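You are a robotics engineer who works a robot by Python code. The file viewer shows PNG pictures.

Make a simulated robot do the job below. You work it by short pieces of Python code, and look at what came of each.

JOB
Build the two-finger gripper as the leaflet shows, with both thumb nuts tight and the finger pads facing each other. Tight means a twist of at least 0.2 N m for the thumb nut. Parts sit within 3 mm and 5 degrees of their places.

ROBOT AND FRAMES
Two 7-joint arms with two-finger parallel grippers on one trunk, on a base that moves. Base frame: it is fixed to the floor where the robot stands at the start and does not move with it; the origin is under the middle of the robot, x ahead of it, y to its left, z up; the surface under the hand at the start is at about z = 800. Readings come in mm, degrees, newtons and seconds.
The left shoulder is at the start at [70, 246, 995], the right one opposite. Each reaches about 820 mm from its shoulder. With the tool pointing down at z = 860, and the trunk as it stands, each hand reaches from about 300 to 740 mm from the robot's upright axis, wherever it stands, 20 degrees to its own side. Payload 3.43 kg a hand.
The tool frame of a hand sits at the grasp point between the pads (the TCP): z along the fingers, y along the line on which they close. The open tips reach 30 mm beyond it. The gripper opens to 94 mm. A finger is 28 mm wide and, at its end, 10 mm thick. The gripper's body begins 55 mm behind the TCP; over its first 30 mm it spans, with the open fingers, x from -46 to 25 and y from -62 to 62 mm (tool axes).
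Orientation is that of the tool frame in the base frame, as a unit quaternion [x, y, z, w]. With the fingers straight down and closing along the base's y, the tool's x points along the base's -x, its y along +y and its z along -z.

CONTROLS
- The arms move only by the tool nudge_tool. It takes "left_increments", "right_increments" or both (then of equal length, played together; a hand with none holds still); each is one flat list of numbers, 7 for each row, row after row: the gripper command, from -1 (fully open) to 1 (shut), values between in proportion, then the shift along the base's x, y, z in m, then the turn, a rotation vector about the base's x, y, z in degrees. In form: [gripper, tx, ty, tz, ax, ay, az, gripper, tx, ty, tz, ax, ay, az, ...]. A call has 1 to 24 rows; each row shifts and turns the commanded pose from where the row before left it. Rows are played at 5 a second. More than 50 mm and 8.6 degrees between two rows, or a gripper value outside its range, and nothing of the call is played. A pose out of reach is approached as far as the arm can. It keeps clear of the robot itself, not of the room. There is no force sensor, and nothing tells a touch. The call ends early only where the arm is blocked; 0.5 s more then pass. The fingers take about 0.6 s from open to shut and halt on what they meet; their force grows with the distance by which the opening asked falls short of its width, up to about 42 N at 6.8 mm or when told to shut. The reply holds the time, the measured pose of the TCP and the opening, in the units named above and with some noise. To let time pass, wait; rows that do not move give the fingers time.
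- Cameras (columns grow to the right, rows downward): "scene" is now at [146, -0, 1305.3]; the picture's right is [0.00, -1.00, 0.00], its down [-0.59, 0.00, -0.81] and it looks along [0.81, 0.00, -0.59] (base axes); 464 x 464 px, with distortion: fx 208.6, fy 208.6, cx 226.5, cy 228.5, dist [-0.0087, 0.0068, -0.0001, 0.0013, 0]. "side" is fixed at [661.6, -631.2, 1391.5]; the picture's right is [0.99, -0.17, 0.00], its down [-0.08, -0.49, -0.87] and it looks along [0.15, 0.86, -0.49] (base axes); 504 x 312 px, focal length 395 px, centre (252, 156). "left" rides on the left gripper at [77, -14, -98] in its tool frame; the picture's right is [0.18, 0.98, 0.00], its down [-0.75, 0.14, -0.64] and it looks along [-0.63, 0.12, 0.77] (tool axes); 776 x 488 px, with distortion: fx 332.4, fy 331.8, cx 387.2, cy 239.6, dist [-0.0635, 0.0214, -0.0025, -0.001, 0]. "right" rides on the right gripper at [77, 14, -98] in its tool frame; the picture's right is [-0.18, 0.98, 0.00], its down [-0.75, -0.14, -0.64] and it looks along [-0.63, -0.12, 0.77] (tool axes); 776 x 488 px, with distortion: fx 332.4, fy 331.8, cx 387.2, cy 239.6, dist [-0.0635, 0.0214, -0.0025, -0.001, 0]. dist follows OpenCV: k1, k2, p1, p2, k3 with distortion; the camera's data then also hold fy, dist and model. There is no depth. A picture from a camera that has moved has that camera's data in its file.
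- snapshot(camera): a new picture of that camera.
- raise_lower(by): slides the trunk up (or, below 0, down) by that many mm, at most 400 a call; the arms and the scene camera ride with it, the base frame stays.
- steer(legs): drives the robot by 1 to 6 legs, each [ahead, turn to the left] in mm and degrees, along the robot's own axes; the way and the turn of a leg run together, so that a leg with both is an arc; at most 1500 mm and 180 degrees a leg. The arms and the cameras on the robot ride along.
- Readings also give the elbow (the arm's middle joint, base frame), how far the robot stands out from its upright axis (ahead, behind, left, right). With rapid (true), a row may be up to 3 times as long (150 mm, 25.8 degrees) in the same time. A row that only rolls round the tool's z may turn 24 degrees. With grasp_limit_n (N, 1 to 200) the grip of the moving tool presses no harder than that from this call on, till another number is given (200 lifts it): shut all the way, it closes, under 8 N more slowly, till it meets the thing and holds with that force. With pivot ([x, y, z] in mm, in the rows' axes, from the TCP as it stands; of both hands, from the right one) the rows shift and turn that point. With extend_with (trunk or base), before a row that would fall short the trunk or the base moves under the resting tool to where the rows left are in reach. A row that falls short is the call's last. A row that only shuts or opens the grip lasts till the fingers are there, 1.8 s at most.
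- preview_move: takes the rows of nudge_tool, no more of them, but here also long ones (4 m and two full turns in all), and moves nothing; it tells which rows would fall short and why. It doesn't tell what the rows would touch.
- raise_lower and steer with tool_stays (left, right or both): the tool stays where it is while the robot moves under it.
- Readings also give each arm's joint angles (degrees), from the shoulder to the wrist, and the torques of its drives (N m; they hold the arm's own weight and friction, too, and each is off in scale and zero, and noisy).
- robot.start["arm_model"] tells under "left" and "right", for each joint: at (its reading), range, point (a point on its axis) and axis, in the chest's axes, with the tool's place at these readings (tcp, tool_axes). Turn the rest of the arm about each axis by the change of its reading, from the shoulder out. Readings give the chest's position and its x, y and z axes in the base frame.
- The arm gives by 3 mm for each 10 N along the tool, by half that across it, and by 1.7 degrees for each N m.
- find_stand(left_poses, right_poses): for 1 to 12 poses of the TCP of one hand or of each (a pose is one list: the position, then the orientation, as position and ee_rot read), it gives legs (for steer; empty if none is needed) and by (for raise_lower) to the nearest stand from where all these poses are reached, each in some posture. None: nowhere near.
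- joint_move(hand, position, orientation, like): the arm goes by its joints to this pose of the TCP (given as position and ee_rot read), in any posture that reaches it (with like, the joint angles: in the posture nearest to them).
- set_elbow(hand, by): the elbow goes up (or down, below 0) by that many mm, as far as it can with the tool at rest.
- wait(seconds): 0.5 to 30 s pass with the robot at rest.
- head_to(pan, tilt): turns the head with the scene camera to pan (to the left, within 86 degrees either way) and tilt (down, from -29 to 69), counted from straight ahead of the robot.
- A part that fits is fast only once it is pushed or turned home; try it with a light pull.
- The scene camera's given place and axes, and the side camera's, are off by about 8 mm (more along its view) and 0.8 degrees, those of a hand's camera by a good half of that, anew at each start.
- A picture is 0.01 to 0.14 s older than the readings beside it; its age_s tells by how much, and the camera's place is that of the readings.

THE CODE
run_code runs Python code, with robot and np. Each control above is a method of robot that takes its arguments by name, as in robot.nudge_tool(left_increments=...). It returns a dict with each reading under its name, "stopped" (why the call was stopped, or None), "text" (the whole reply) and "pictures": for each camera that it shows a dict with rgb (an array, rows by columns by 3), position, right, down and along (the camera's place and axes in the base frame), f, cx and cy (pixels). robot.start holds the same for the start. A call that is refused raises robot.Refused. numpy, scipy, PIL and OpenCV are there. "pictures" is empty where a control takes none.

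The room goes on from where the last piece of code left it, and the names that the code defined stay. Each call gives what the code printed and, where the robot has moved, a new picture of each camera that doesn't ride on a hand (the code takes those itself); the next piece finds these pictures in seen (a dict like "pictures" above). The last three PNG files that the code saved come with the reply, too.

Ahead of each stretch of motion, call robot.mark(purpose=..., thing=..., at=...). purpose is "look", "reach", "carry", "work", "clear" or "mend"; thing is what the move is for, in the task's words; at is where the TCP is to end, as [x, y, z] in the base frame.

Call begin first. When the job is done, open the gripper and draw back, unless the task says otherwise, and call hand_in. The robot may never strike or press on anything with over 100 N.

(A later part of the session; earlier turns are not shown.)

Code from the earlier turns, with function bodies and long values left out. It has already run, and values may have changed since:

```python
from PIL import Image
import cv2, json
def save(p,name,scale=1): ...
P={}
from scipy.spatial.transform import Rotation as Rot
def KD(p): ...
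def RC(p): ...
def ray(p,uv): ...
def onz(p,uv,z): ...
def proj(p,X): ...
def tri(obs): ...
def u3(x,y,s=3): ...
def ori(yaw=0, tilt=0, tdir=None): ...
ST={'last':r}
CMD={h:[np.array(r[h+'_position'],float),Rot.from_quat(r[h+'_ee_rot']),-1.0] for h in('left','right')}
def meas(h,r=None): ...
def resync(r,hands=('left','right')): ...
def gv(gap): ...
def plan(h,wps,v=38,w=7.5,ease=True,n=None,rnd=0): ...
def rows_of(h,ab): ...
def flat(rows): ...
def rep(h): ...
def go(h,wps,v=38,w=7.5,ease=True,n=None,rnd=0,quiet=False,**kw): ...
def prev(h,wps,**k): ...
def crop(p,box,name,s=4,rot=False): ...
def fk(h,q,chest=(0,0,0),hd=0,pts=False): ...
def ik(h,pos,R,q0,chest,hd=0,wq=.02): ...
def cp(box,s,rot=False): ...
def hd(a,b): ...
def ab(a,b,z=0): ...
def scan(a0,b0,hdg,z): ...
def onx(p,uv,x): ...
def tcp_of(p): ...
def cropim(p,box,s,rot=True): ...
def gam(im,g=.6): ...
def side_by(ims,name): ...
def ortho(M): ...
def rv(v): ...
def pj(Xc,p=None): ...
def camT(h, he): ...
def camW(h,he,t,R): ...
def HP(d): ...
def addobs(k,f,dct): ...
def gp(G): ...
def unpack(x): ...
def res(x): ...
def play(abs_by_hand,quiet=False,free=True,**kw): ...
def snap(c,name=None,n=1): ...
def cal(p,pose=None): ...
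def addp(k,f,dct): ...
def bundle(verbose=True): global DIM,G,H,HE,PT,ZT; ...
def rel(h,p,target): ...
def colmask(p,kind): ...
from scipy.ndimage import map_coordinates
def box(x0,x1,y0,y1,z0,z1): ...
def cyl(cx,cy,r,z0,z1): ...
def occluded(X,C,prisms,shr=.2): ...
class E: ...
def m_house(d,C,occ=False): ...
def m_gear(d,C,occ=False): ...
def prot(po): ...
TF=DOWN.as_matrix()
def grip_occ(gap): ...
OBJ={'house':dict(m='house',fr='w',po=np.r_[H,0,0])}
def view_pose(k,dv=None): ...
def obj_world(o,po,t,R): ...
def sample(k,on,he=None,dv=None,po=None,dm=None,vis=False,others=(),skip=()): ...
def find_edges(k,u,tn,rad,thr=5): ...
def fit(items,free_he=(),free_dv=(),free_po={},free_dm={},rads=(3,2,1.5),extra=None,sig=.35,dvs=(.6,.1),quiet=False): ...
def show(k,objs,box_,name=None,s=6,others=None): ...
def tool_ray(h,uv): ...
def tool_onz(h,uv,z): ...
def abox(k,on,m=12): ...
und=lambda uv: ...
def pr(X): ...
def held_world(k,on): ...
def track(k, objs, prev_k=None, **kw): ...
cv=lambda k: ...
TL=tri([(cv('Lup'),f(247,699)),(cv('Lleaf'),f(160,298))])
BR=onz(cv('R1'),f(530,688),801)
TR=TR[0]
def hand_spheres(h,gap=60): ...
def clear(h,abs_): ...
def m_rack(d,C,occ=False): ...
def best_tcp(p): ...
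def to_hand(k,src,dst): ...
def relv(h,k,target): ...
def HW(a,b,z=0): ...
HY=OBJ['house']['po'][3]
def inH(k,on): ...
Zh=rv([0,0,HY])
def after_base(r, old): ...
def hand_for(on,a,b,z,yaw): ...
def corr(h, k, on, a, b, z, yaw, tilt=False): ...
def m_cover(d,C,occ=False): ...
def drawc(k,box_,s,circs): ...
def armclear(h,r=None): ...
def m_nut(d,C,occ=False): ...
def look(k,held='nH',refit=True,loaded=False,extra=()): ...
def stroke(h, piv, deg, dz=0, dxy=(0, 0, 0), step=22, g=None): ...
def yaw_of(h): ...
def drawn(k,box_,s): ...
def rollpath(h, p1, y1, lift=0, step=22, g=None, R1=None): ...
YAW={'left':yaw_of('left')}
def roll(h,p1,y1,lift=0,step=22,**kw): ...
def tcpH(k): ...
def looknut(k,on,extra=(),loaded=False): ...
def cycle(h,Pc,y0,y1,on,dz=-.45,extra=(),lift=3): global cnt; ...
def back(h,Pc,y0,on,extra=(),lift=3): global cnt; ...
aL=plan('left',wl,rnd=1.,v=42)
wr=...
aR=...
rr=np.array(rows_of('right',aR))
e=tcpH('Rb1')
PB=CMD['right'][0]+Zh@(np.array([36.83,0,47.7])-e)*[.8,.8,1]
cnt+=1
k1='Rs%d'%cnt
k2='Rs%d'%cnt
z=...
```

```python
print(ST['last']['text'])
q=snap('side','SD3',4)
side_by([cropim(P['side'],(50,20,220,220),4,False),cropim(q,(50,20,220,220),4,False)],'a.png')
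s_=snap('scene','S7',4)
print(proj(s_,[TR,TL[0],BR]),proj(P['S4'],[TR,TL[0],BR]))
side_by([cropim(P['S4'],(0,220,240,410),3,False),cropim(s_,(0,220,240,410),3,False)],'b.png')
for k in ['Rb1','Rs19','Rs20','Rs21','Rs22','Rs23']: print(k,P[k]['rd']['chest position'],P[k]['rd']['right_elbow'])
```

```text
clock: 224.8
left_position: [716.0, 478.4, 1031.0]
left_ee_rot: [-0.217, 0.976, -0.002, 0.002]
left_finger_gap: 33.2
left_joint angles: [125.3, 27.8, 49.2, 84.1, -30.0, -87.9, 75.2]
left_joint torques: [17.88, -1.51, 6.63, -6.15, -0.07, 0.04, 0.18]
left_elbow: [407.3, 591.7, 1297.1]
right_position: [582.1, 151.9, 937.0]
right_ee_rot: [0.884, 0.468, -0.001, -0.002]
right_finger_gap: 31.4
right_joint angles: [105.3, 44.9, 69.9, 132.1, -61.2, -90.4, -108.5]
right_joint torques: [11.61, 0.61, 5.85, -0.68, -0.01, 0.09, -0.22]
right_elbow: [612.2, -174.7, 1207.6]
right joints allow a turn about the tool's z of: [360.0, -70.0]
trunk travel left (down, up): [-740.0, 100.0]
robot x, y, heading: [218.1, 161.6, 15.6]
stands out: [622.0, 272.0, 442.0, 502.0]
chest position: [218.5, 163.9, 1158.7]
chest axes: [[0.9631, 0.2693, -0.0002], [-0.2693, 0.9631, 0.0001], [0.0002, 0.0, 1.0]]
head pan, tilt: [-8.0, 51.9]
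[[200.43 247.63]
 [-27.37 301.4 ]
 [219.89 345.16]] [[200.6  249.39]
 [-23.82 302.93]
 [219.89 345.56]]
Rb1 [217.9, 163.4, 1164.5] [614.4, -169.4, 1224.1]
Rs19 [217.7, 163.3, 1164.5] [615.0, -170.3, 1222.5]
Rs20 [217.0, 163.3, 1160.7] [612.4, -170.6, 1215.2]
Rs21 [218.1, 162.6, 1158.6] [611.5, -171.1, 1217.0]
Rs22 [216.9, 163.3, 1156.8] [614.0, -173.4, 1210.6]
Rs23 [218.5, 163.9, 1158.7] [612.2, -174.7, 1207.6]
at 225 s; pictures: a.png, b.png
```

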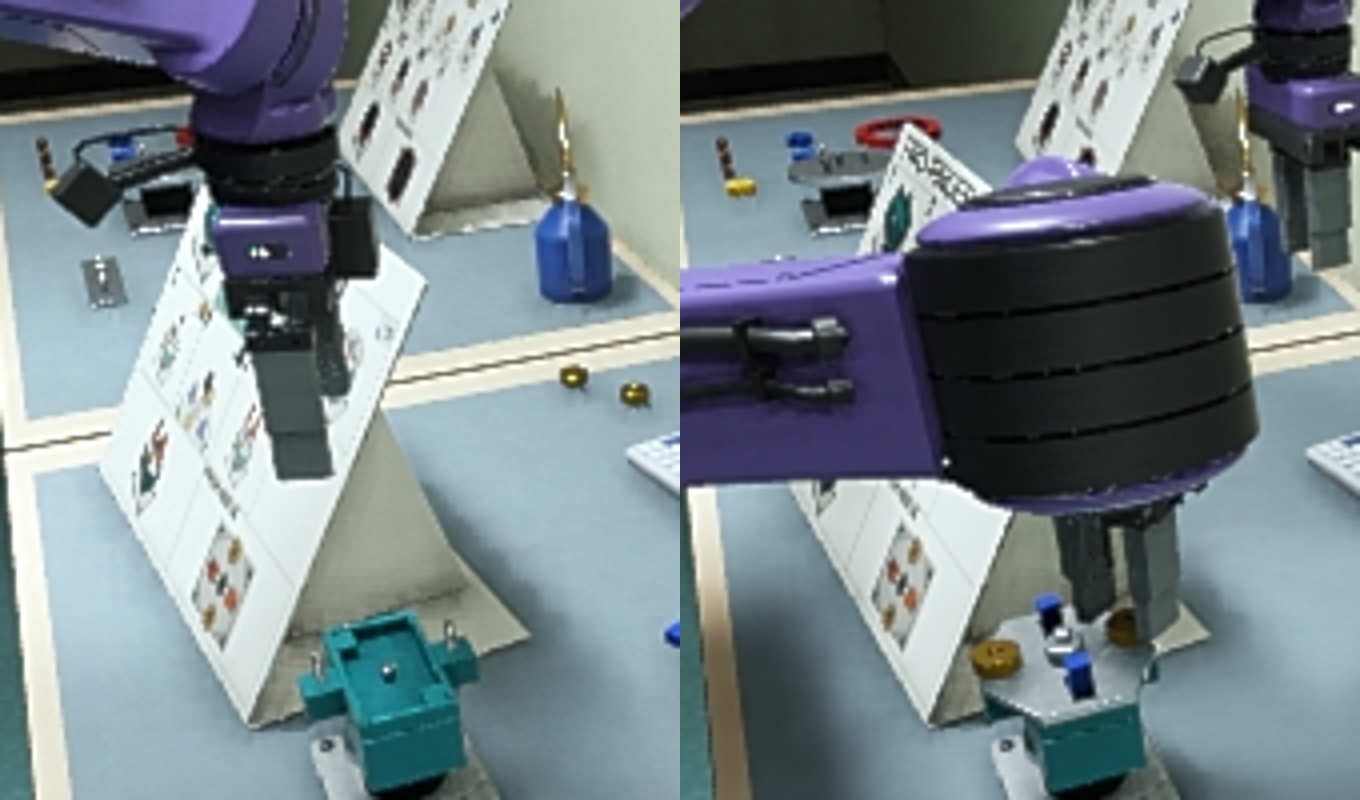

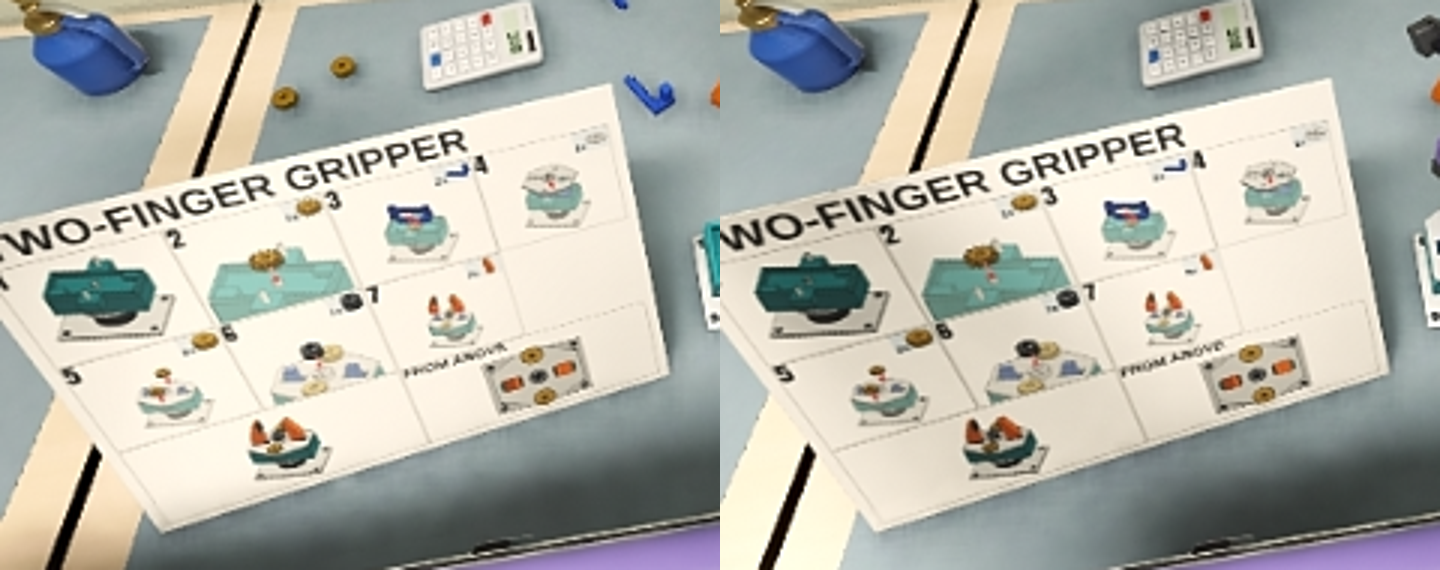

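```python
h='right'
PB2=PB-[0,0,1.7]
robot.mark(purpose='work',thing='far thumb nut',at=list(map(float,PB2)))
go(h,[(PB2,None,None)],n=1,quiet=True)
t=cycle(h,PB2,220,30,'nB',dz=-.3)
rep(h)
looknut('RB30',"nB",extra=('nA',),loaded=True)
crop(P['RB30'],(250,130,530,400),'a.png',3,True)
```

```text
gap 24.8 25.0 tq7 -0.12 -> -0.06 lag -0.31 err [-1.33 -0.18  0.89] [406, 138] None
right t 228.6 pos [581.1 150.6 935.7] err [-1.33 -0.18  0.89] rerr [-0.04  0.11 -0.31] gap 25.0 
   q [131.1, 31.0, 45.8, 131.9, -56.0, -63.6, 68.5] tq [11.63, -0.16, 4.28, -2.16, 0.35, 0.17, -0.06] elb [590.0, -125.1, 1316.2]
RB30 tcp [36.47 -0.64 46.5 ] nut z 4.99 true-cmd [-2.07  0.04 -0.12] q7 68.5 tq7 -0.06
at 229 s; pictures: scene, side, a.png
```

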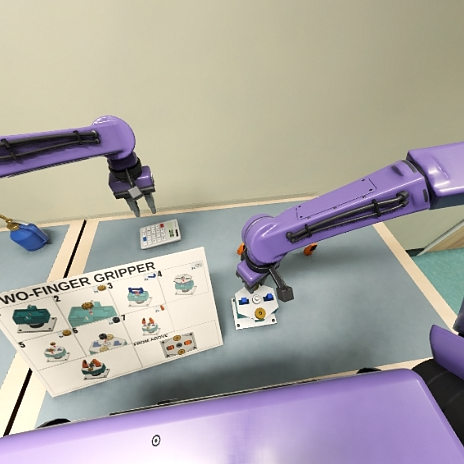

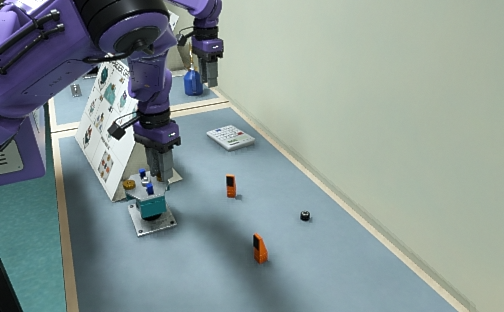

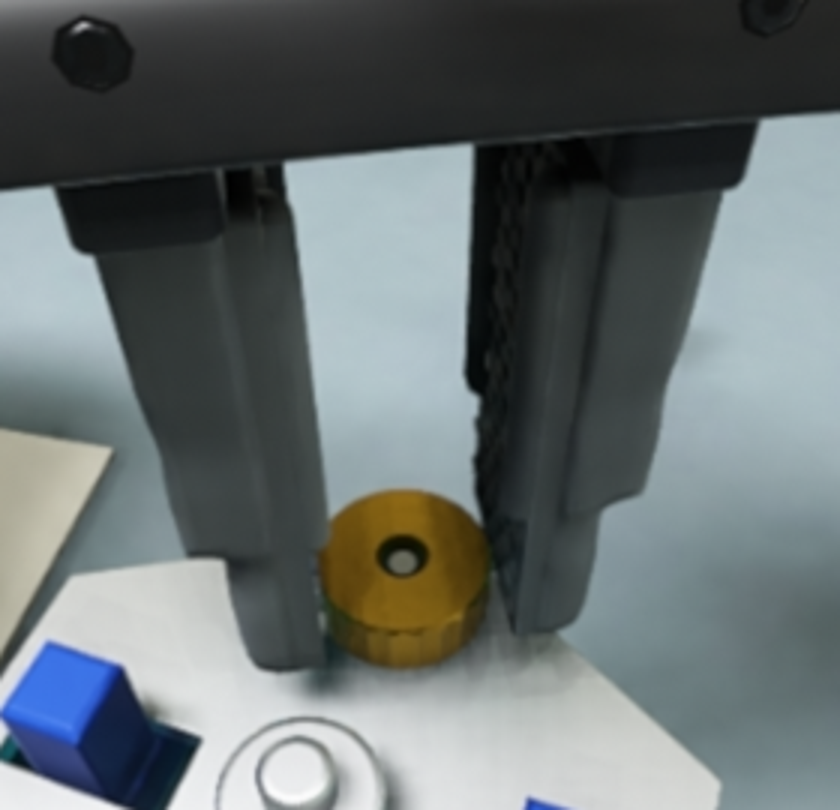

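```python
PB3=relv(h,'RB30',HW(36.85,-0.1,41.0));print(PB3,PB2)
robot.mark(purpose='work',thing='far thumb nut',at=list(map(float,PB3)))
go(h,[(None,None,gv(32))],n=1,quiet=True,grasp_limit_n=200)
go(h,[(PB3,None,None)],n=2,quiet=True);rep(h)
go(h,[(None,None,1)],n=1,quiet=True);rep(h)
r=roll(h,PB3,HY+0,step=8,quiet=True);rep(h)
for i in range(3):
    rr=robot.snapshot(camera='right');print(rr['right_joint torques'][6],np.degrees((Rot.from_quat(rr['right_ee_rot'])*CMD[h][1].inv()).as_rotvec())[2])
looknut('RB0',"nB",extra=('nA',),loaded=True)
crop(P['RB0'],(250,130,530,400),'a.png',3,True)
```

```text
[582.64 151.4  929.31] [582.43 150.78 935.11]
right t 230.1 pos [580.9 152.7 930.9] err [-1.74  1.3   1.59] rerr [-0.3   0.12 -0.2 ] gap 32.1 
   q [130.5, 30.4, 45.5, 131.5, -56.8, -62.9, 68.7] tq [11.39, 0.19, 4.23, -2.76, 0.02, 0.1, -0.17] elb [587.8, -120.2, 1315.5]
right t 230.7 pos [581.3 152.5 930.4] err [-1.34  1.1   1.09] rerr [-0.41  0.08 -0.2 ] gap 24.9 
   q [130.5, 30.3, 45.4, 131.5, -56.8, -63.0, 68.7] tq [11.45, 0.66, 4.78, -2.52, 0.42, 0.43, -0.21] elb [587.8, -120.2, 1315.5]
right t 232.2 pos [580.9 152.4 930.2] err [-1.74  1.    0.89] rerr [-0.37  0.18 -0.12] gap 24.3 
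   q [135.6, 25.7, 41.1, 131.5, -53.6, -56.4, 94.0] tq [11.86, 0.38, 4.23, -3.52, 0.3, 0.58, -0.07] elb [573.9, -105.0, 1337.2]
Traceback (most recent call last):
  File "code90", line 9, in <module>
    rr=robot.snapshot(camera='right');print(rr['right_joint torques'][6],np.degrees((Rot.from_quat(rr['right_ee_rot'])*CMD[h][1].inv()).as_rotvec())[2])
                                            ~~^^^^^^^^^^^^^^^^^^^^^^^
KeyError: 'right_joint torques'
at 232 s; pictures: scene, side
```

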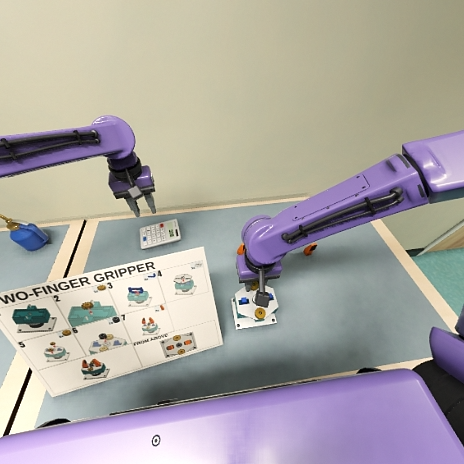

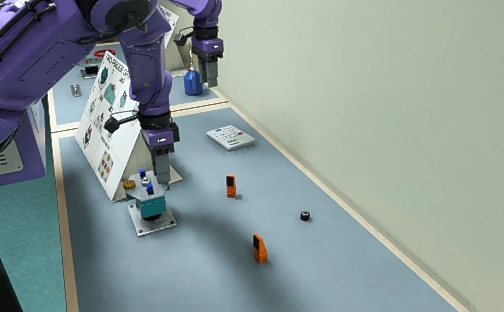

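```python
looknut('RB0',"nB",extra=('nA',),loaded=True)
crop(P['RB0'],(250,130,530,400),'a.png',3,True)
print(clear(h,rollpath(h,PB3,HY-45,0,8)))
prev(h,[(PB3,ori(HY-35),None)])
show('RB0',['nB','nA','cover'],(250,130,530,400),'b.png',3)
```

```text
RB0 tcp [36.7  -0.16 41.59] nut z 5.16 true-cmd [-2.19 -0.06  0.47] q7 94.0 tq7 -0.07
[40 41 43 46 50 52 46]
every row is in reach
at 232 s; pictures: scene, side, a.png, b.png
```

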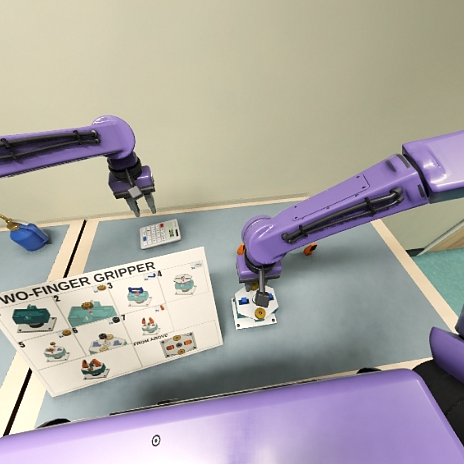

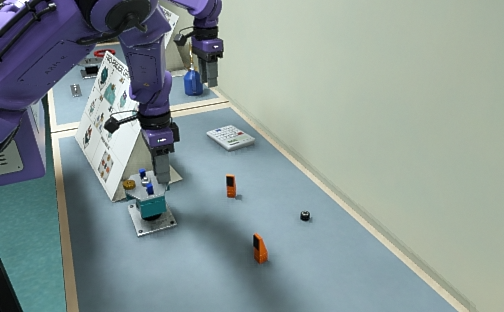

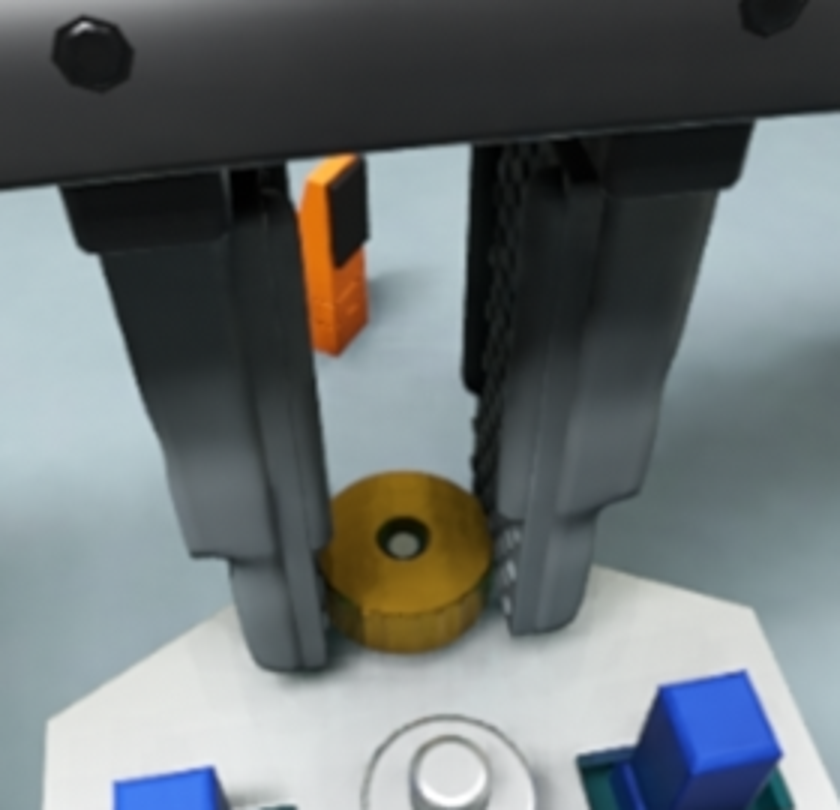

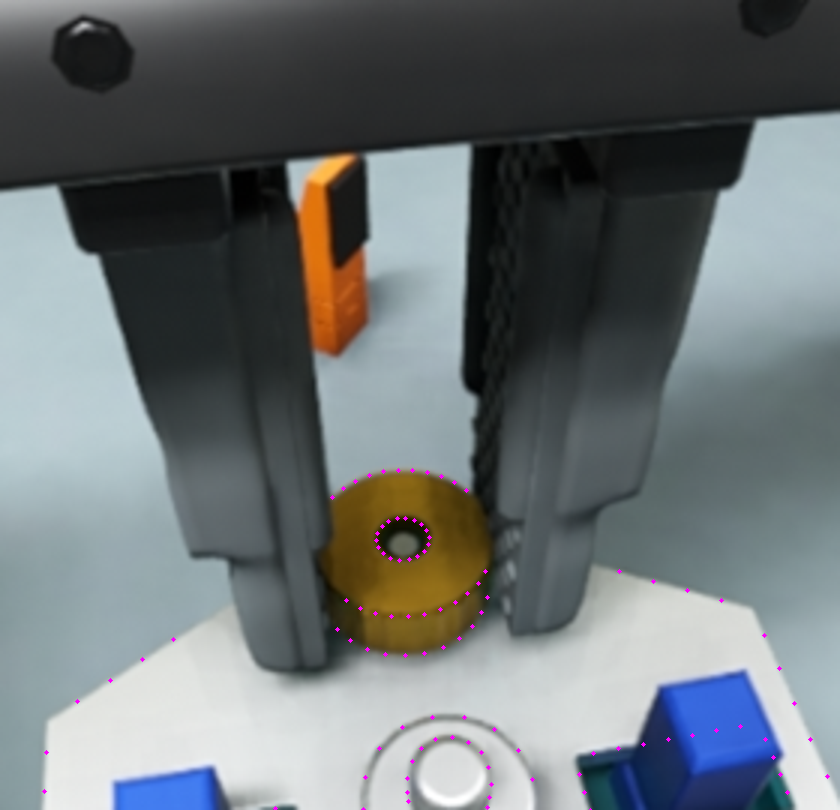

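```python
robot.mark(purpose='work',thing='far thumb nut',at=list(map(float,PB3)))
r=roll(h,PB3-[0,0,.3],HY-36,step=8,quiet=True);rep(h)
looknut('RBm36',"nB",extra=('nA',),loaded=True)
crop(P['RBm36'],(250,130,530,400),'a.png',3,True)
```

```text
right t 233.9 pos [581.  152.6 930.1] err [-1.64  1.2   1.09] rerr [-0.3   0.29  0.2 ] gap 24.2 
   q [141.0, 19.1, 36.4, 131.4, -48.3, -48.3, 122.8] tq [11.43, 1.15, 3.1, -3.93, 0.54, 0.7, 0.19] elb [558.5, -79.0, 1362.7]
RBm36 tcp [36.73  0.16 41.73] nut z 5.07 true-cmd [-2.26  0.26  0.9 ] q7 122.8 tq7 0.19
at 234 s; pictures: scene, side, a.png
```

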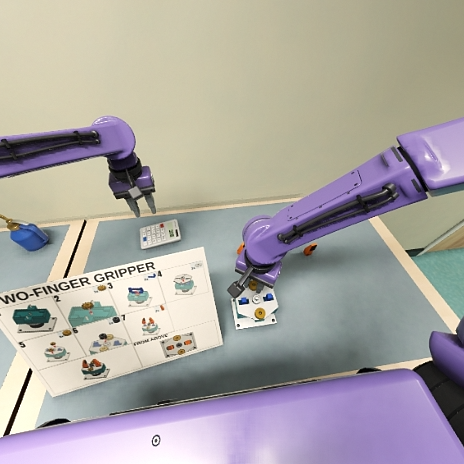

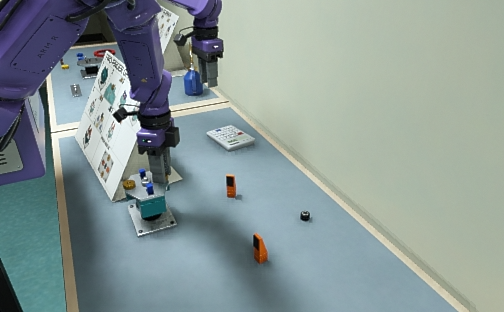

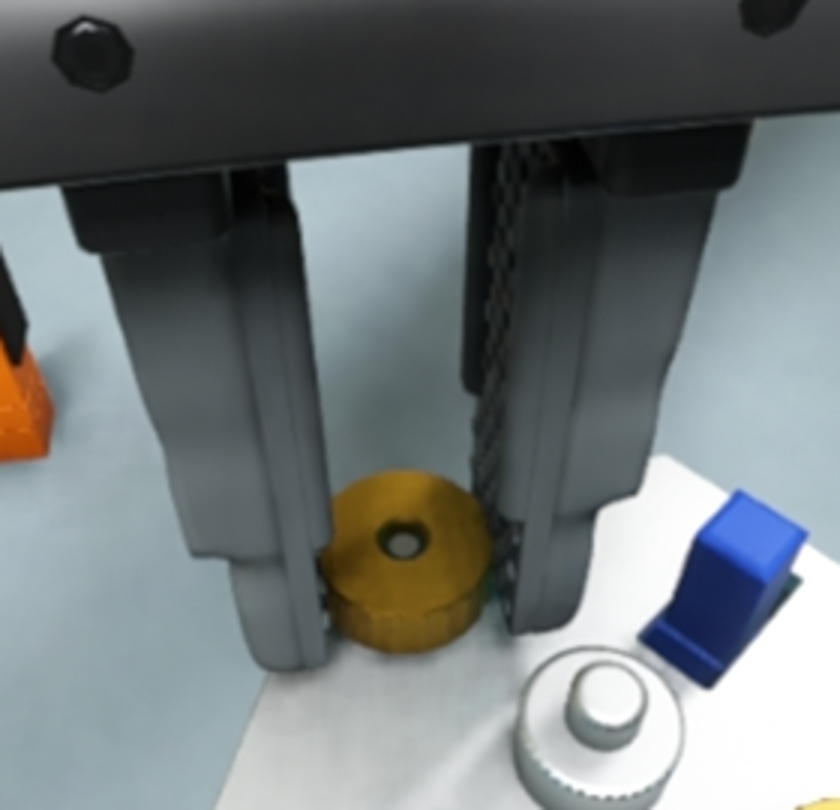

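```python
r=roll(h,PB3-[0,0,.3],HY-42,step=8,quiet=True);rep(h)
T=[]
for i in range(2):
    rr=robot.wait(seconds=.5);T.append((rr['right_joint torques'][6],np.degrees((Rot.from_quat(rr['right_ee_rot'])*CMD[h][1].inv()).as_rotvec())[2]))
print(T)
looknut('RBm42',"nB",extra=('nA',),loaded=True)
for k in ('RB30','RB0','RBm36','RBm42'):
    t,R=view_pose(k);print(k,np.degrees((Rot.from_matrix(R)*P[k]['cmd0'][1].inv()).as_rotvec()))
side_by([cropim(P[k],(345,190,445,290),5,True) for k in('RBm36','RBm42')],'a.png') if False else None
crop(P['RBm42'],(250,130,530,400),'a.png',3,True)
```

```text
right t 234.7 pos [581.  152.7 930.1] err [-1.64  1.3   1.09] rerr [-0.15  0.39  0.47] gap 24.2 
   q [141.5, 18.6, 36.0, 131.4, -47.7, -47.6, 127.9] tq [11.41, 1.25, 3.43, -3.84, 0.6, 0.9, 0.2] elb [556.8, -76.7, 1361.2]
[(0.01, np.float64(-0.0056644991270577184)), (-0.03, np.float64(-0.22904396202208208))]
RBm42 tcp [36.66  0.32 41.68] nut z 5.05 true-cmd [-2.37  0.39  0.86] q7 127.9 tq7 0.2
RB30 [-0.26  0.09 -0.34]
RB0 [-0.23  0.29 -0.08]
RBm36 [-0.09  0.39  0.2 ]
RBm42 [-0.14  0.34 -0.08]
at 236 s; pictures: scene, side, a.png
```

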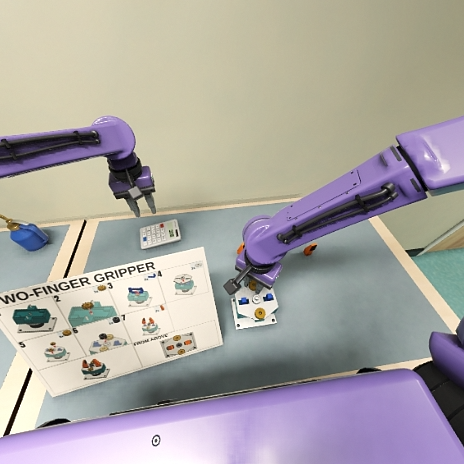

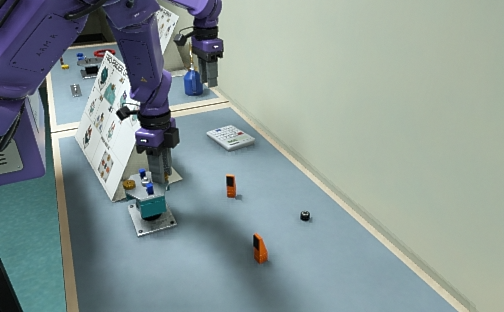

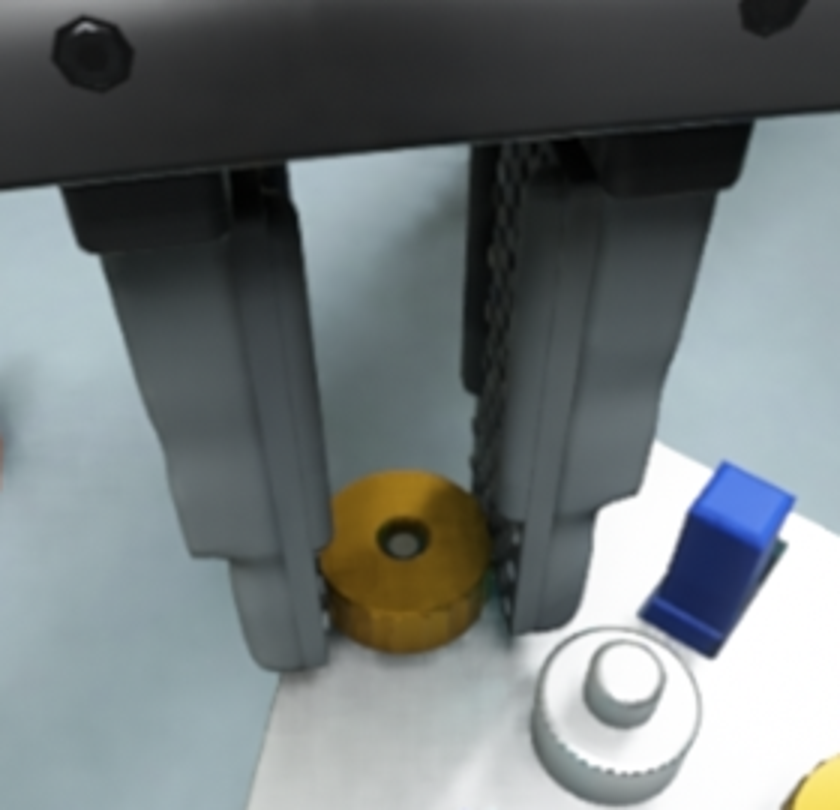

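```python
def unroll(k,on,z0=5,z1=13.5):
    p=cv(k);o=OBJ[on]['po'];t,R=view_pose(k)
    C=p['position'];a0=np.arctan2(C[1]-o[1],C[0]-o[0])
    ang=np.radians(np.arange(-70,70,.25))+a0
    zz=np.linspace(z1,z0,40)
    X=np.stack([o[0]+12.8*np.cos(ang)[None,:]+0*zz[:,None],o[1]+12.8*np.sin(ang)[None,:]+0*zz[:,None],o[2]+zz[:,None]+0*ang[None,:]],-1)
    u=proj(p,X.reshape(-1,3)).reshape(len(zz),len(ang),2)
    im=np.stack([map_coordinates(P[k]['rgb'][...,c].astype(float),[u[...,1],u[...,0]],order=3) for c in range(3)],-1)
    return im,np.degrees(a0)
from scipy.ndimage import gaussian_filter1d
ims=[];prof=[]
for k in('RB30','RB0','RBm36','RBm42'):
    im,a0=unroll(k,'nB');print(k,a0)
    g=im[...,0]+im[...,1];pr=g.mean(0);pr=pr-gaussian_filter1d(pr,30);prof.append(pr)
    ims.append(np.clip(im*1.9,0,255).astype(np.uint8))
import matplotlib
```

```text
RB30 -142.33882639311668
RB0 -172.32067356565423
RBm36 151.72570384828407
RBm42 145.38659991033873
Traceback (most recent call last):
  File "code94", line 17, in <module>
    import matplotlib
ModuleNotFoundError: No module named 'matplotlib'
at 236 s; pictures: none, as the robot has not moved
```

```python
Image.fromarray(np.vstack([np.vstack([cv2.resize(i,None,fx=2,fy=3,interpolation=cv2.INTER_CUBIC),np.zeros((6,1120,3),np.uint8)]) for i in ims])).save('a.png')
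side_by([cropim(P[k],(350,190,440,280),6,True) for k in('RB0','RBm36','RBm42')],'b.png')
for i in range(3):
    a,b=prof[i],prof[i+1]
    sh=np.arange(-60,61);c=[np.corrcoef(a[100:-100],np.roll(b,s)[100:-100])[0,1] for s in sh];print(sh[np.argmax(c)]*.25,np.max(c))
```

```text
2.75 0.6510611528411052
12.0 0.5781355415420453
-0.5 0.9775894937260774
at 236 s; pictures: a.png, b.png
```

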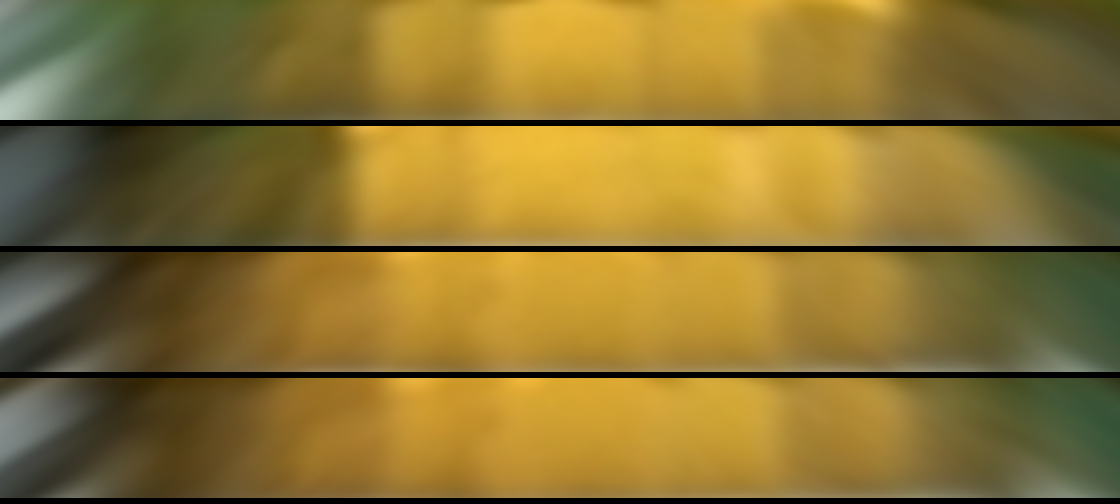

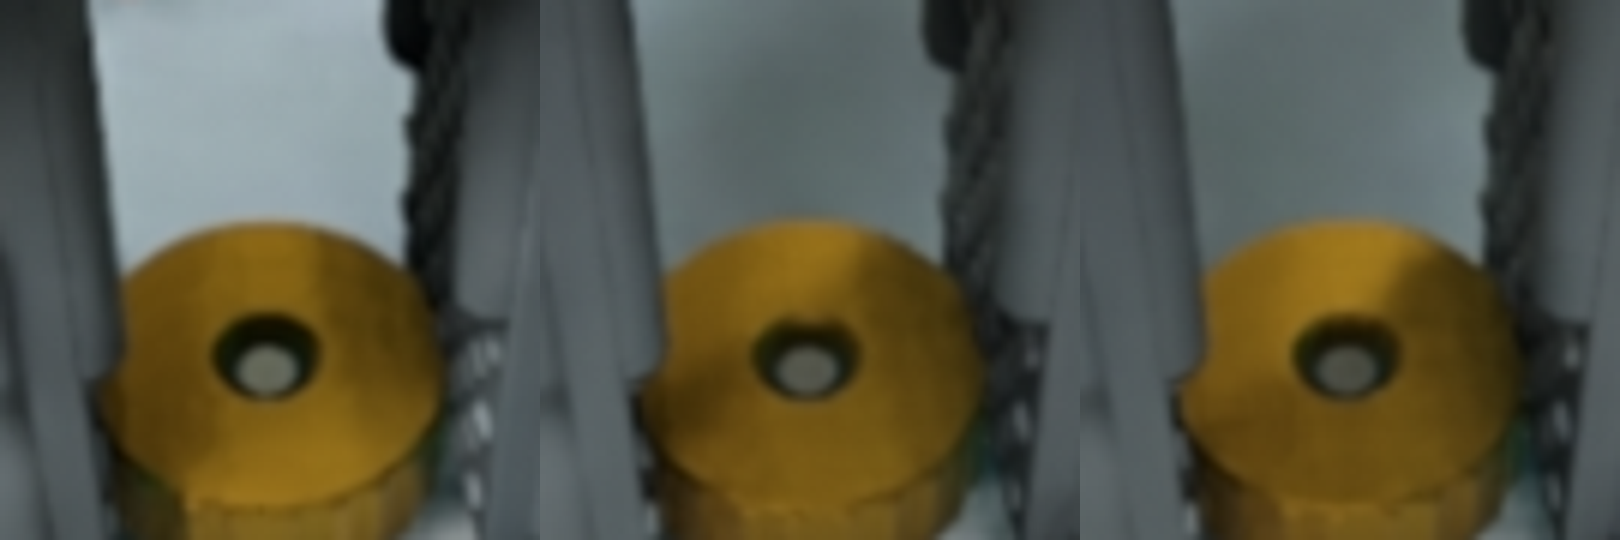

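```python
ks=list(P.keys());print(ks[-45:])
for k in ks[-45:]:
    p=P[k]
    if p.get('cam') in('left','right') and 'cmd0' in p:
        hh=p['cam'];t,R=view_pose(k);M=R@TF
        print(k,tcpH(k),round(np.degrees(np.arctan2(M[1,0],M[0,0]))-HY,1),p['rd'].get(hh+'_finger_gap'),p['rd'].get(hh+'_joint torques',[None]*7)[6],np.degrees((Rot.from_matrix(R)*p['cmd0'][1].inv()).as_rotvec())[2].round(2))
```

```text
['Rl1', 'Ln2', 'Ln3', 'Ln4', 'Lh1', 'Lh2', 'Lh3', 'Lh4', 'Lh5', 'Lh6', 'Lh7', 'Lh8', 'Lh9', 'Ls10', 'Ls11', 'Ls12', 'Ls13', 'Ls14', 'Ls15', 'Ls16', 'Ls17', 'Lt0', 'Lt1', 'Lt2', 'Ln5', 'Ln6', 'Ln7', 'Lb1', 'Lb2', 'Lb3', 'Lb4', 'Lb5', 'Rb1', 'Rs18', 'Rs19', 'Rs20', 'Rs21', 'Rs22', 'Rs23', 'SD3', 'S7', 'RB30', 'RB0', 'RBm36', 'RBm42']
Rl1 [ 319.97 -160.07   11.19] 33.9 43.8 -0.18 0.02
Ln2 [311.95 456.95 -19.55] 3.8 45.7 0.24 -0.07
Ln3 [313.19 454.67 -54.12] 3.9 45.7 0.17 -0.02
Ln4 [313.   454.69 -54.11] 3.9 24.8 0.22 -0.03
Lh1 [-36.1   -0.72  65.48] 29.5 24.8 0.24 -0.41
Lh2 [-36.57   0.05  52.67] 29.4 24.8 0.26 -0.49
Lh3 [-35.27   0.4   46.58] 29.5 24.8 0.22 -0.43
Lh4 [-35.18   0.98  43.09] 29.5 24.8 0.14 -0.44
Lh5 [-35.27  -1.42  42.88] -34.1 24.8 0.2 -0.02
Lh6 [-37.15  -1.52  40.64] -34.3 31.6 0.22 -0.18
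Lh7 [-37.56   0.28  46.08] 34.9 31.6 0.26 -0.12
Lh8 [-37.17  -0.31  47.44] -145.1 24.6 0.15 -0.07
Lh9 [-36.59  -0.51  48.01] 45.0 31.7 0.27 -0.04
Ls10 [-36.48   0.06  47.02] 45.1 31.8 0.29 0.1
Ls11 [-36.85   0.24  47.64] 44.9 32.3 0.12 -0.07
Ls12 [-36.43   0.25  47.53] 44.9 31.7 0.17 -0.05
Ls13 [-36.64  -0.39  47.74] 44.9 31.5 0.22 -0.14
Ls14 [-36.94  -0.29  47.37] 44.9 32.3 0.22 -0.09
Ls15 [-36.43  -0.35  47.72] 45.0 31.3 0.25 0.04
Ls16 [-36.74  -0.1   47.28] 45.0 31.6 0.23 -0.04
Ls17 [-37.04   0.4   47.36] 45.0 31.5 0.23 0.03
Lt0 [-36.71  -0.12  41.21] 32.2 24.5 0.23 0.19
Lt1 [-36.64   0.22  41.07] 12.5 24.3 -0.07 0.49
Lt2 [-36.39  -0.17  41.38] -9.4 24.3 -0.11 0.61
Ln5 [274.39 515.12 -15.71] 17.0 46.3 0.19 0.15
Ln6 [271.78 515.6  -50.86] 17.1 46.3 0.16 0.22
Ln7 [272.26 515.83 -50.19] 17.1 24.4 0.2 0.21
Lb1 [36.49  1.3  60.28] 35.1 24.4 0.14 0.07
Lb2 [36.55 -1.36 56.22] 35.1 24.4 0.16 0.07
Lb3 [36.48 -0.44 46.16] 35.1 24.4 0.12 0.08
Lb4 [36.19  0.26 46.49] -35.0 24.4 0.08 0.05
Lb5 [35.13 -1.22 45.24] -35.1 33.2 0.25 -0.08
Rb1 [37.02  0.66 55.58] -140.7 34.0 -0.17 -0.71
Rs18 [36.93 -0.32 46.45] -45.5 25.2 -0.14 -0.49
Rs19 [36.8  -0.38 48.13] -140.7 32.1 -0.19 -0.68
Rs20 [36.68  0.08 48.67] -140.8 31.6 -0.25 -0.78
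Rs21 [36.82 -0.05 48.44] -140.5 31.5 -0.24 -0.54
Rs22 [36.8   0.1  48.84] -140.7 31.9 -0.26 -0.73
Rs23 [36.9  -0.34 49.14] -140.6 31.4 -0.22 -0.61
RB30 [36.47 -0.64 46.5 ] 29.7 25.0 -0.06 -0.34
RB0 [36.7  -0.16 41.59] -0.1 24.3 -0.07 -0.08
RBm36 [36.73  0.16 41.73] -35.8 24.2 0.19 0.2
RBm42 [36.66  0.32 41.68] -42.1 24.2 0.2 -0.08
at 236 s; pictures: none, as the robot has not moved
```

```python
ims=[];prof=[]
for k in('Lt0','Lt1','Lt2'):
    im,a0=unroll(k,'nA');print(k,a0)
    g=im[...,0]+im[...,1];pr=g.mean(0);pr=pr-gaussian_filter1d(pr,30);prof.append(pr)
    ims.append(np.clip((im-im.mean())*2+140,0,255).astype(np.uint8))
Image.fromarray(np.vstack([np.vstack([cv2.resize(i,None,fx=2,fy=3,interpolation=cv2.INTER_CUBIC),np.zeros((6,1120,3),np.uint8)]) for i in ims])).save('a.png')
side_by([cropim(P[k],(330,175,440,270),5,True) for k in('Lt0','Lt1','Lt2')],'b.png')
```

```text
Lt0 -119.99996344902722
Lt1 -139.8918682259554
Lt2 -161.71075734755092
at 236 s; pictures: a.png, b.png
```

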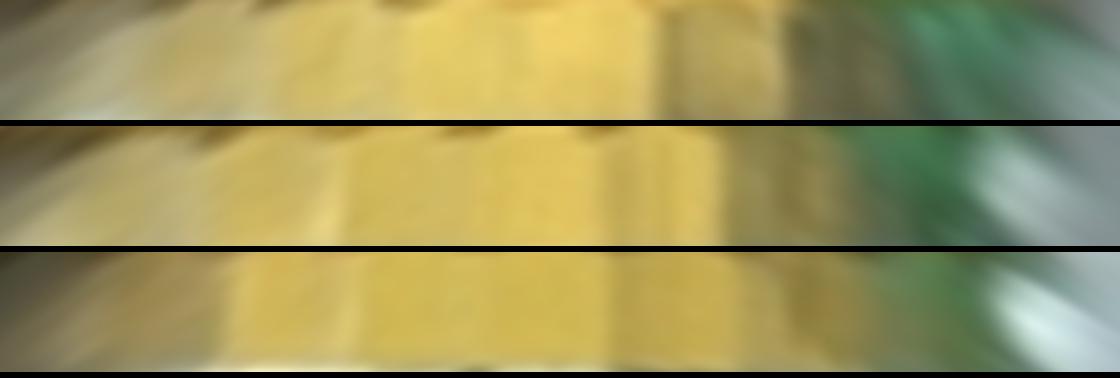

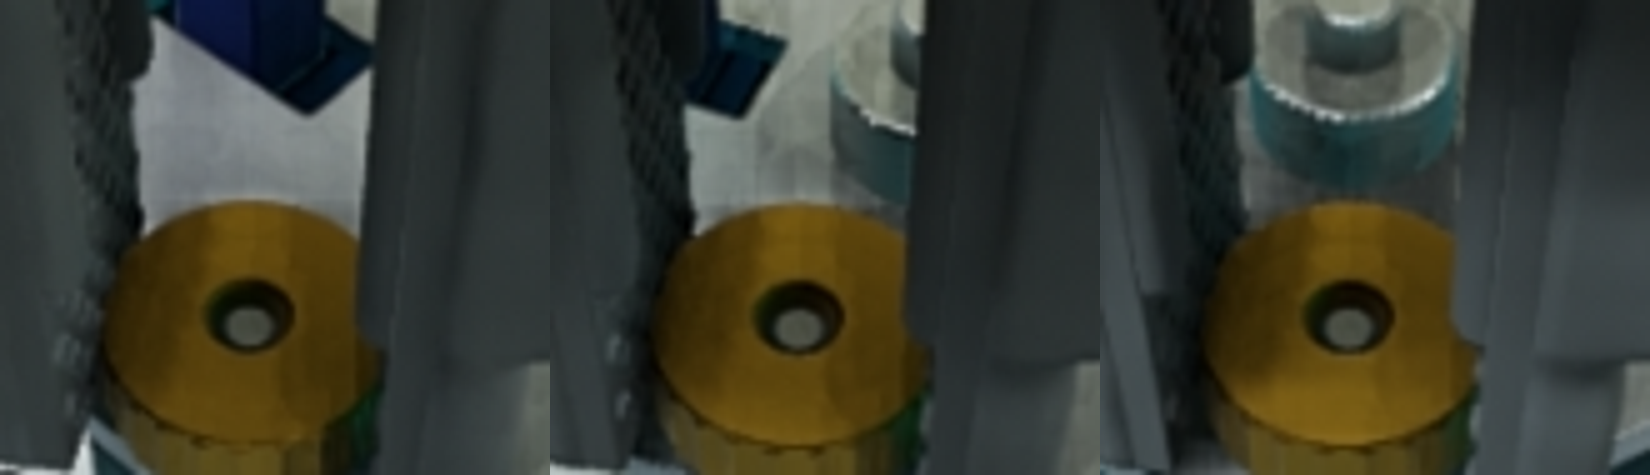

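```python
robot.mark(purpose='work',thing='far thumb nut',at=list(map(float,PB3)))
go(h,[(None,None,gv(31))],n=1,quiet=True)
roll(h,PB3,HY+15,step=22,quiet=True);rep(h)
go(h,[(None,None,1)],n=1,quiet=True);rep(h)
looknut('RC15',"nB",extra=('nA',),loaded=True)
r=roll(h,PB3-[0,0,.3],HY-7,step=8,quiet=True);rep(h)
looknut('RCm7',"nB",extra=('nA',),loaded=True)
ims=[];prof=[]
for k in('RBm42','RC15','RCm7'):
    im,a0=unroll(k,'nB');print(k,a0)
    ims.append(np.clip((im-im.mean())*2.5+140,0,255).astype(np.uint8))
Image.fromarray(np.vstack([np.vstack([cv2.resize(i,None,fx=2,fy=3,interpolation=cv2.INTER_CUBIC),np.zeros((6,1120,3),np.uint8)]) for i in ims])).save('a.png')
```

```text
right t 237.7 pos [581.2 153.2 930.4] err [-1.44  1.8   1.09] rerr [-0.28  0.16 -0.25] gap 31.3 
   q [132.8, 28.3, 43.3, 131.5, -55.8, -59.8, 81.8] tq [11.36, 0.79, 4.06, -2.71, 0.15, -0.03, -0.22] elb [583.5, -115.0, 1323.0]
right t 238.2 pos [581.2 153.  930.4] err [-1.44  1.6   1.09] rerr [-0.28  0.16 -0.25] gap 24.3 
   q [132.8, 28.2, 43.3, 131.5, -55.7, -59.8, 81.8] tq [11.72, 1.03, 4.2, -2.8, 0.02, 0.16, -0.2] elb [583.5, -115.0, 1323.0]
RC15 tcp [37.14 -0.2  41.44] nut z 5.15 true-cmd [-1.76  0.03  0.32] q7 81.8 tq7 -0.2
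right t 239.6 pos [580.9 151.2 929.3] err [-1.74 -0.2   0.29] rerr [-0.13  0.22  0.19] gap 24.7 
   q [136.3, 24.9, 40.3, 131.7, -53.5, -54.9, 100.1] tq [11.71, 0.56, 3.05, -3.44, 0.43, 0.24, 0.19] elb [575.5, -99.2, 1338.5]
RCm7 tcp [36.05 -0.12 41.48] nut z 5.23 true-cmd [-2.83 -0.2   0.66] q7 100.1 tq7 0.19
RBm42 145.38659991033873
RC15 -157.63896325374384
RCm7 -178.94289453653016
at 240 s; pictures: scene, side, a.png
```

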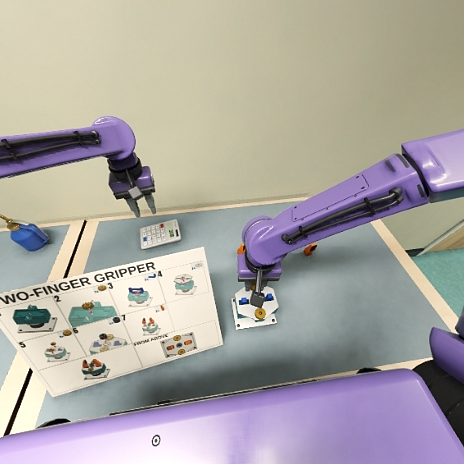

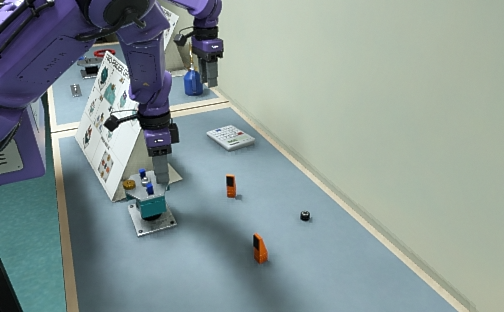

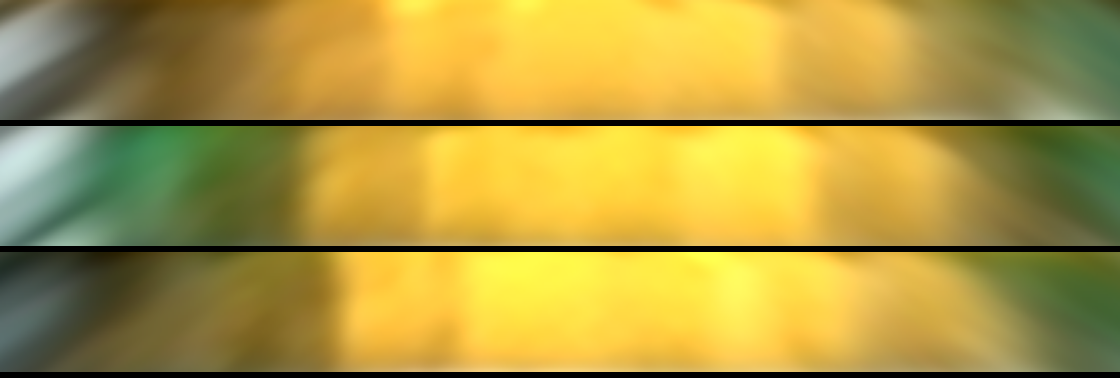

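```python
u=proj(cv('Rl1'),np.array([[903.4,78.3,810.]]))[0];print(u)
crop(P['Rl1'],(int(u[0])-45,int(u[1])-45,int(u[0])+45,int(u[1])+45),'a.png',10,True)
print([ (k,P[k]['cam']) for k in P])
```

```text
[389.03 161.05]
Traceback (most recent call last):
  File "code99", line 4, in <module>
    print([ (k,P[k]['cam']) for k in P])
               ~~~~^^^^^^^
KeyError: 'cam'
at 240 s; pictures: a.png
```

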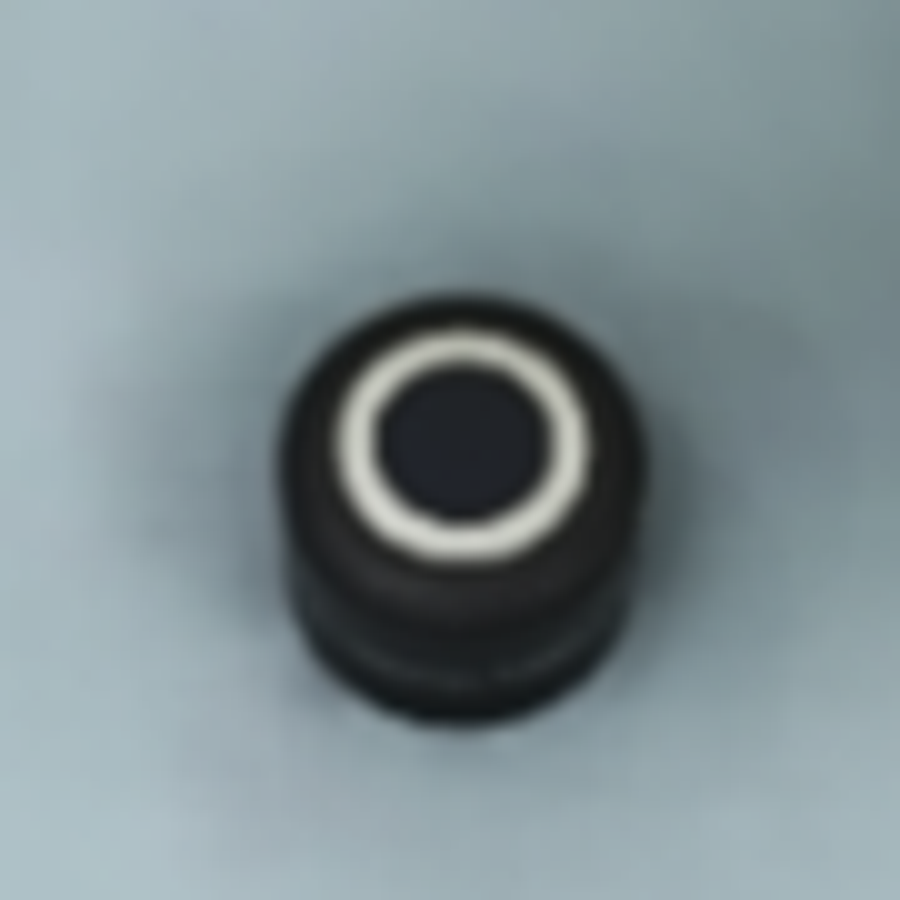

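```python
print([ (k,P[k].get('cam')) for k in list(P)[:70]])
import os;print(os.getcwd(),sorted(os.listdir('.'))[:80])
snap('scene','S8',8)
crop(P['S8'],(0,240,230,400),'a.png',6)
snap('left','Lx',4);Image.fromarray(P['Lx']['rgb']).rotate(180).save('b.png')
```

```text
[('left', None), ('right', None), ('scene', None), ('side', None), ('scene2', None), ('L0', 'left'), ('R0', 'right'), ('Lleaf', 'left'), ('S3', 'scene'), ('SD', 'side'), ('Rtrunk', 'right'), ('Lup', 'left'), ('R1', 'right'), ('L1', 'left'), ('S4', 'scene'), ('Rg1', 'right'), ('Rg2', 'right'), ('Rg3', 'right'), ('SD2', 'side'), ('S5', 'scene'), ('Rg4', 'right'), ('Rg5', 'right'), ('Rg6', 'right'), ('Rh1', 'right'), ('Rh2', 'right'), ('Rh3', 'right'), ('Rh4', 'right'), ('Rh5', 'right'), ('Rr1', 'right'), ('Rr2', 'right'), ('Rr3', 'right'), ('Rh6', 'right'), ('Rh7', 'right'), ('Rh8', 'right'), ('Rh9', 'right'), ('S6', 'scene'), ('Rq1', 'right'), ('Rq2', 'right'), ('Rq3', 'right'), ('Rh10', 'right'), ('Rh11', 'right'), ('Rh12', 'right'), ('Rh13', 'right'), ('Rc1', 'right'), ('Rc2', 'right'), ('Rc3', 'right'), ('Rh14', 'right'), ('Rh15', 'right'), ('Rh16', 'right'), ('Rh17', 'right'), ('Rh18', 'right'), ('Ln1', 'left'), ('Rl1', 'right'), ('Ln2', 'left'), ('Ln3', 'left'), ('Ln4', 'left'), ('Lh1', 'left'), ('Lh2', 'left'), ('Lh3', 'left'), ('Lh4', 'left'), ('Lh5', 'left'), ('Lh6', 'left'), ('Lh7', 'left'), ('Lh8', 'left'), ('Lh9', 'left'), ('Ls10', 'left'), ('Ls11', 'left'), ('Ls12', 'left'), ('Ls13', 'left'), ('Ls14', 'left')]
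/workdir/runs/start0 ['.link', '.mark', '.new', '.shown', 'a.png', 'b.png', 'c.png', 'l.png', 'l2.png', 'now.json', 'pics', 'printed.txt', 'r.png', 's.png', 'side.png']
at 240 s; pictures: a.png, b.png
```

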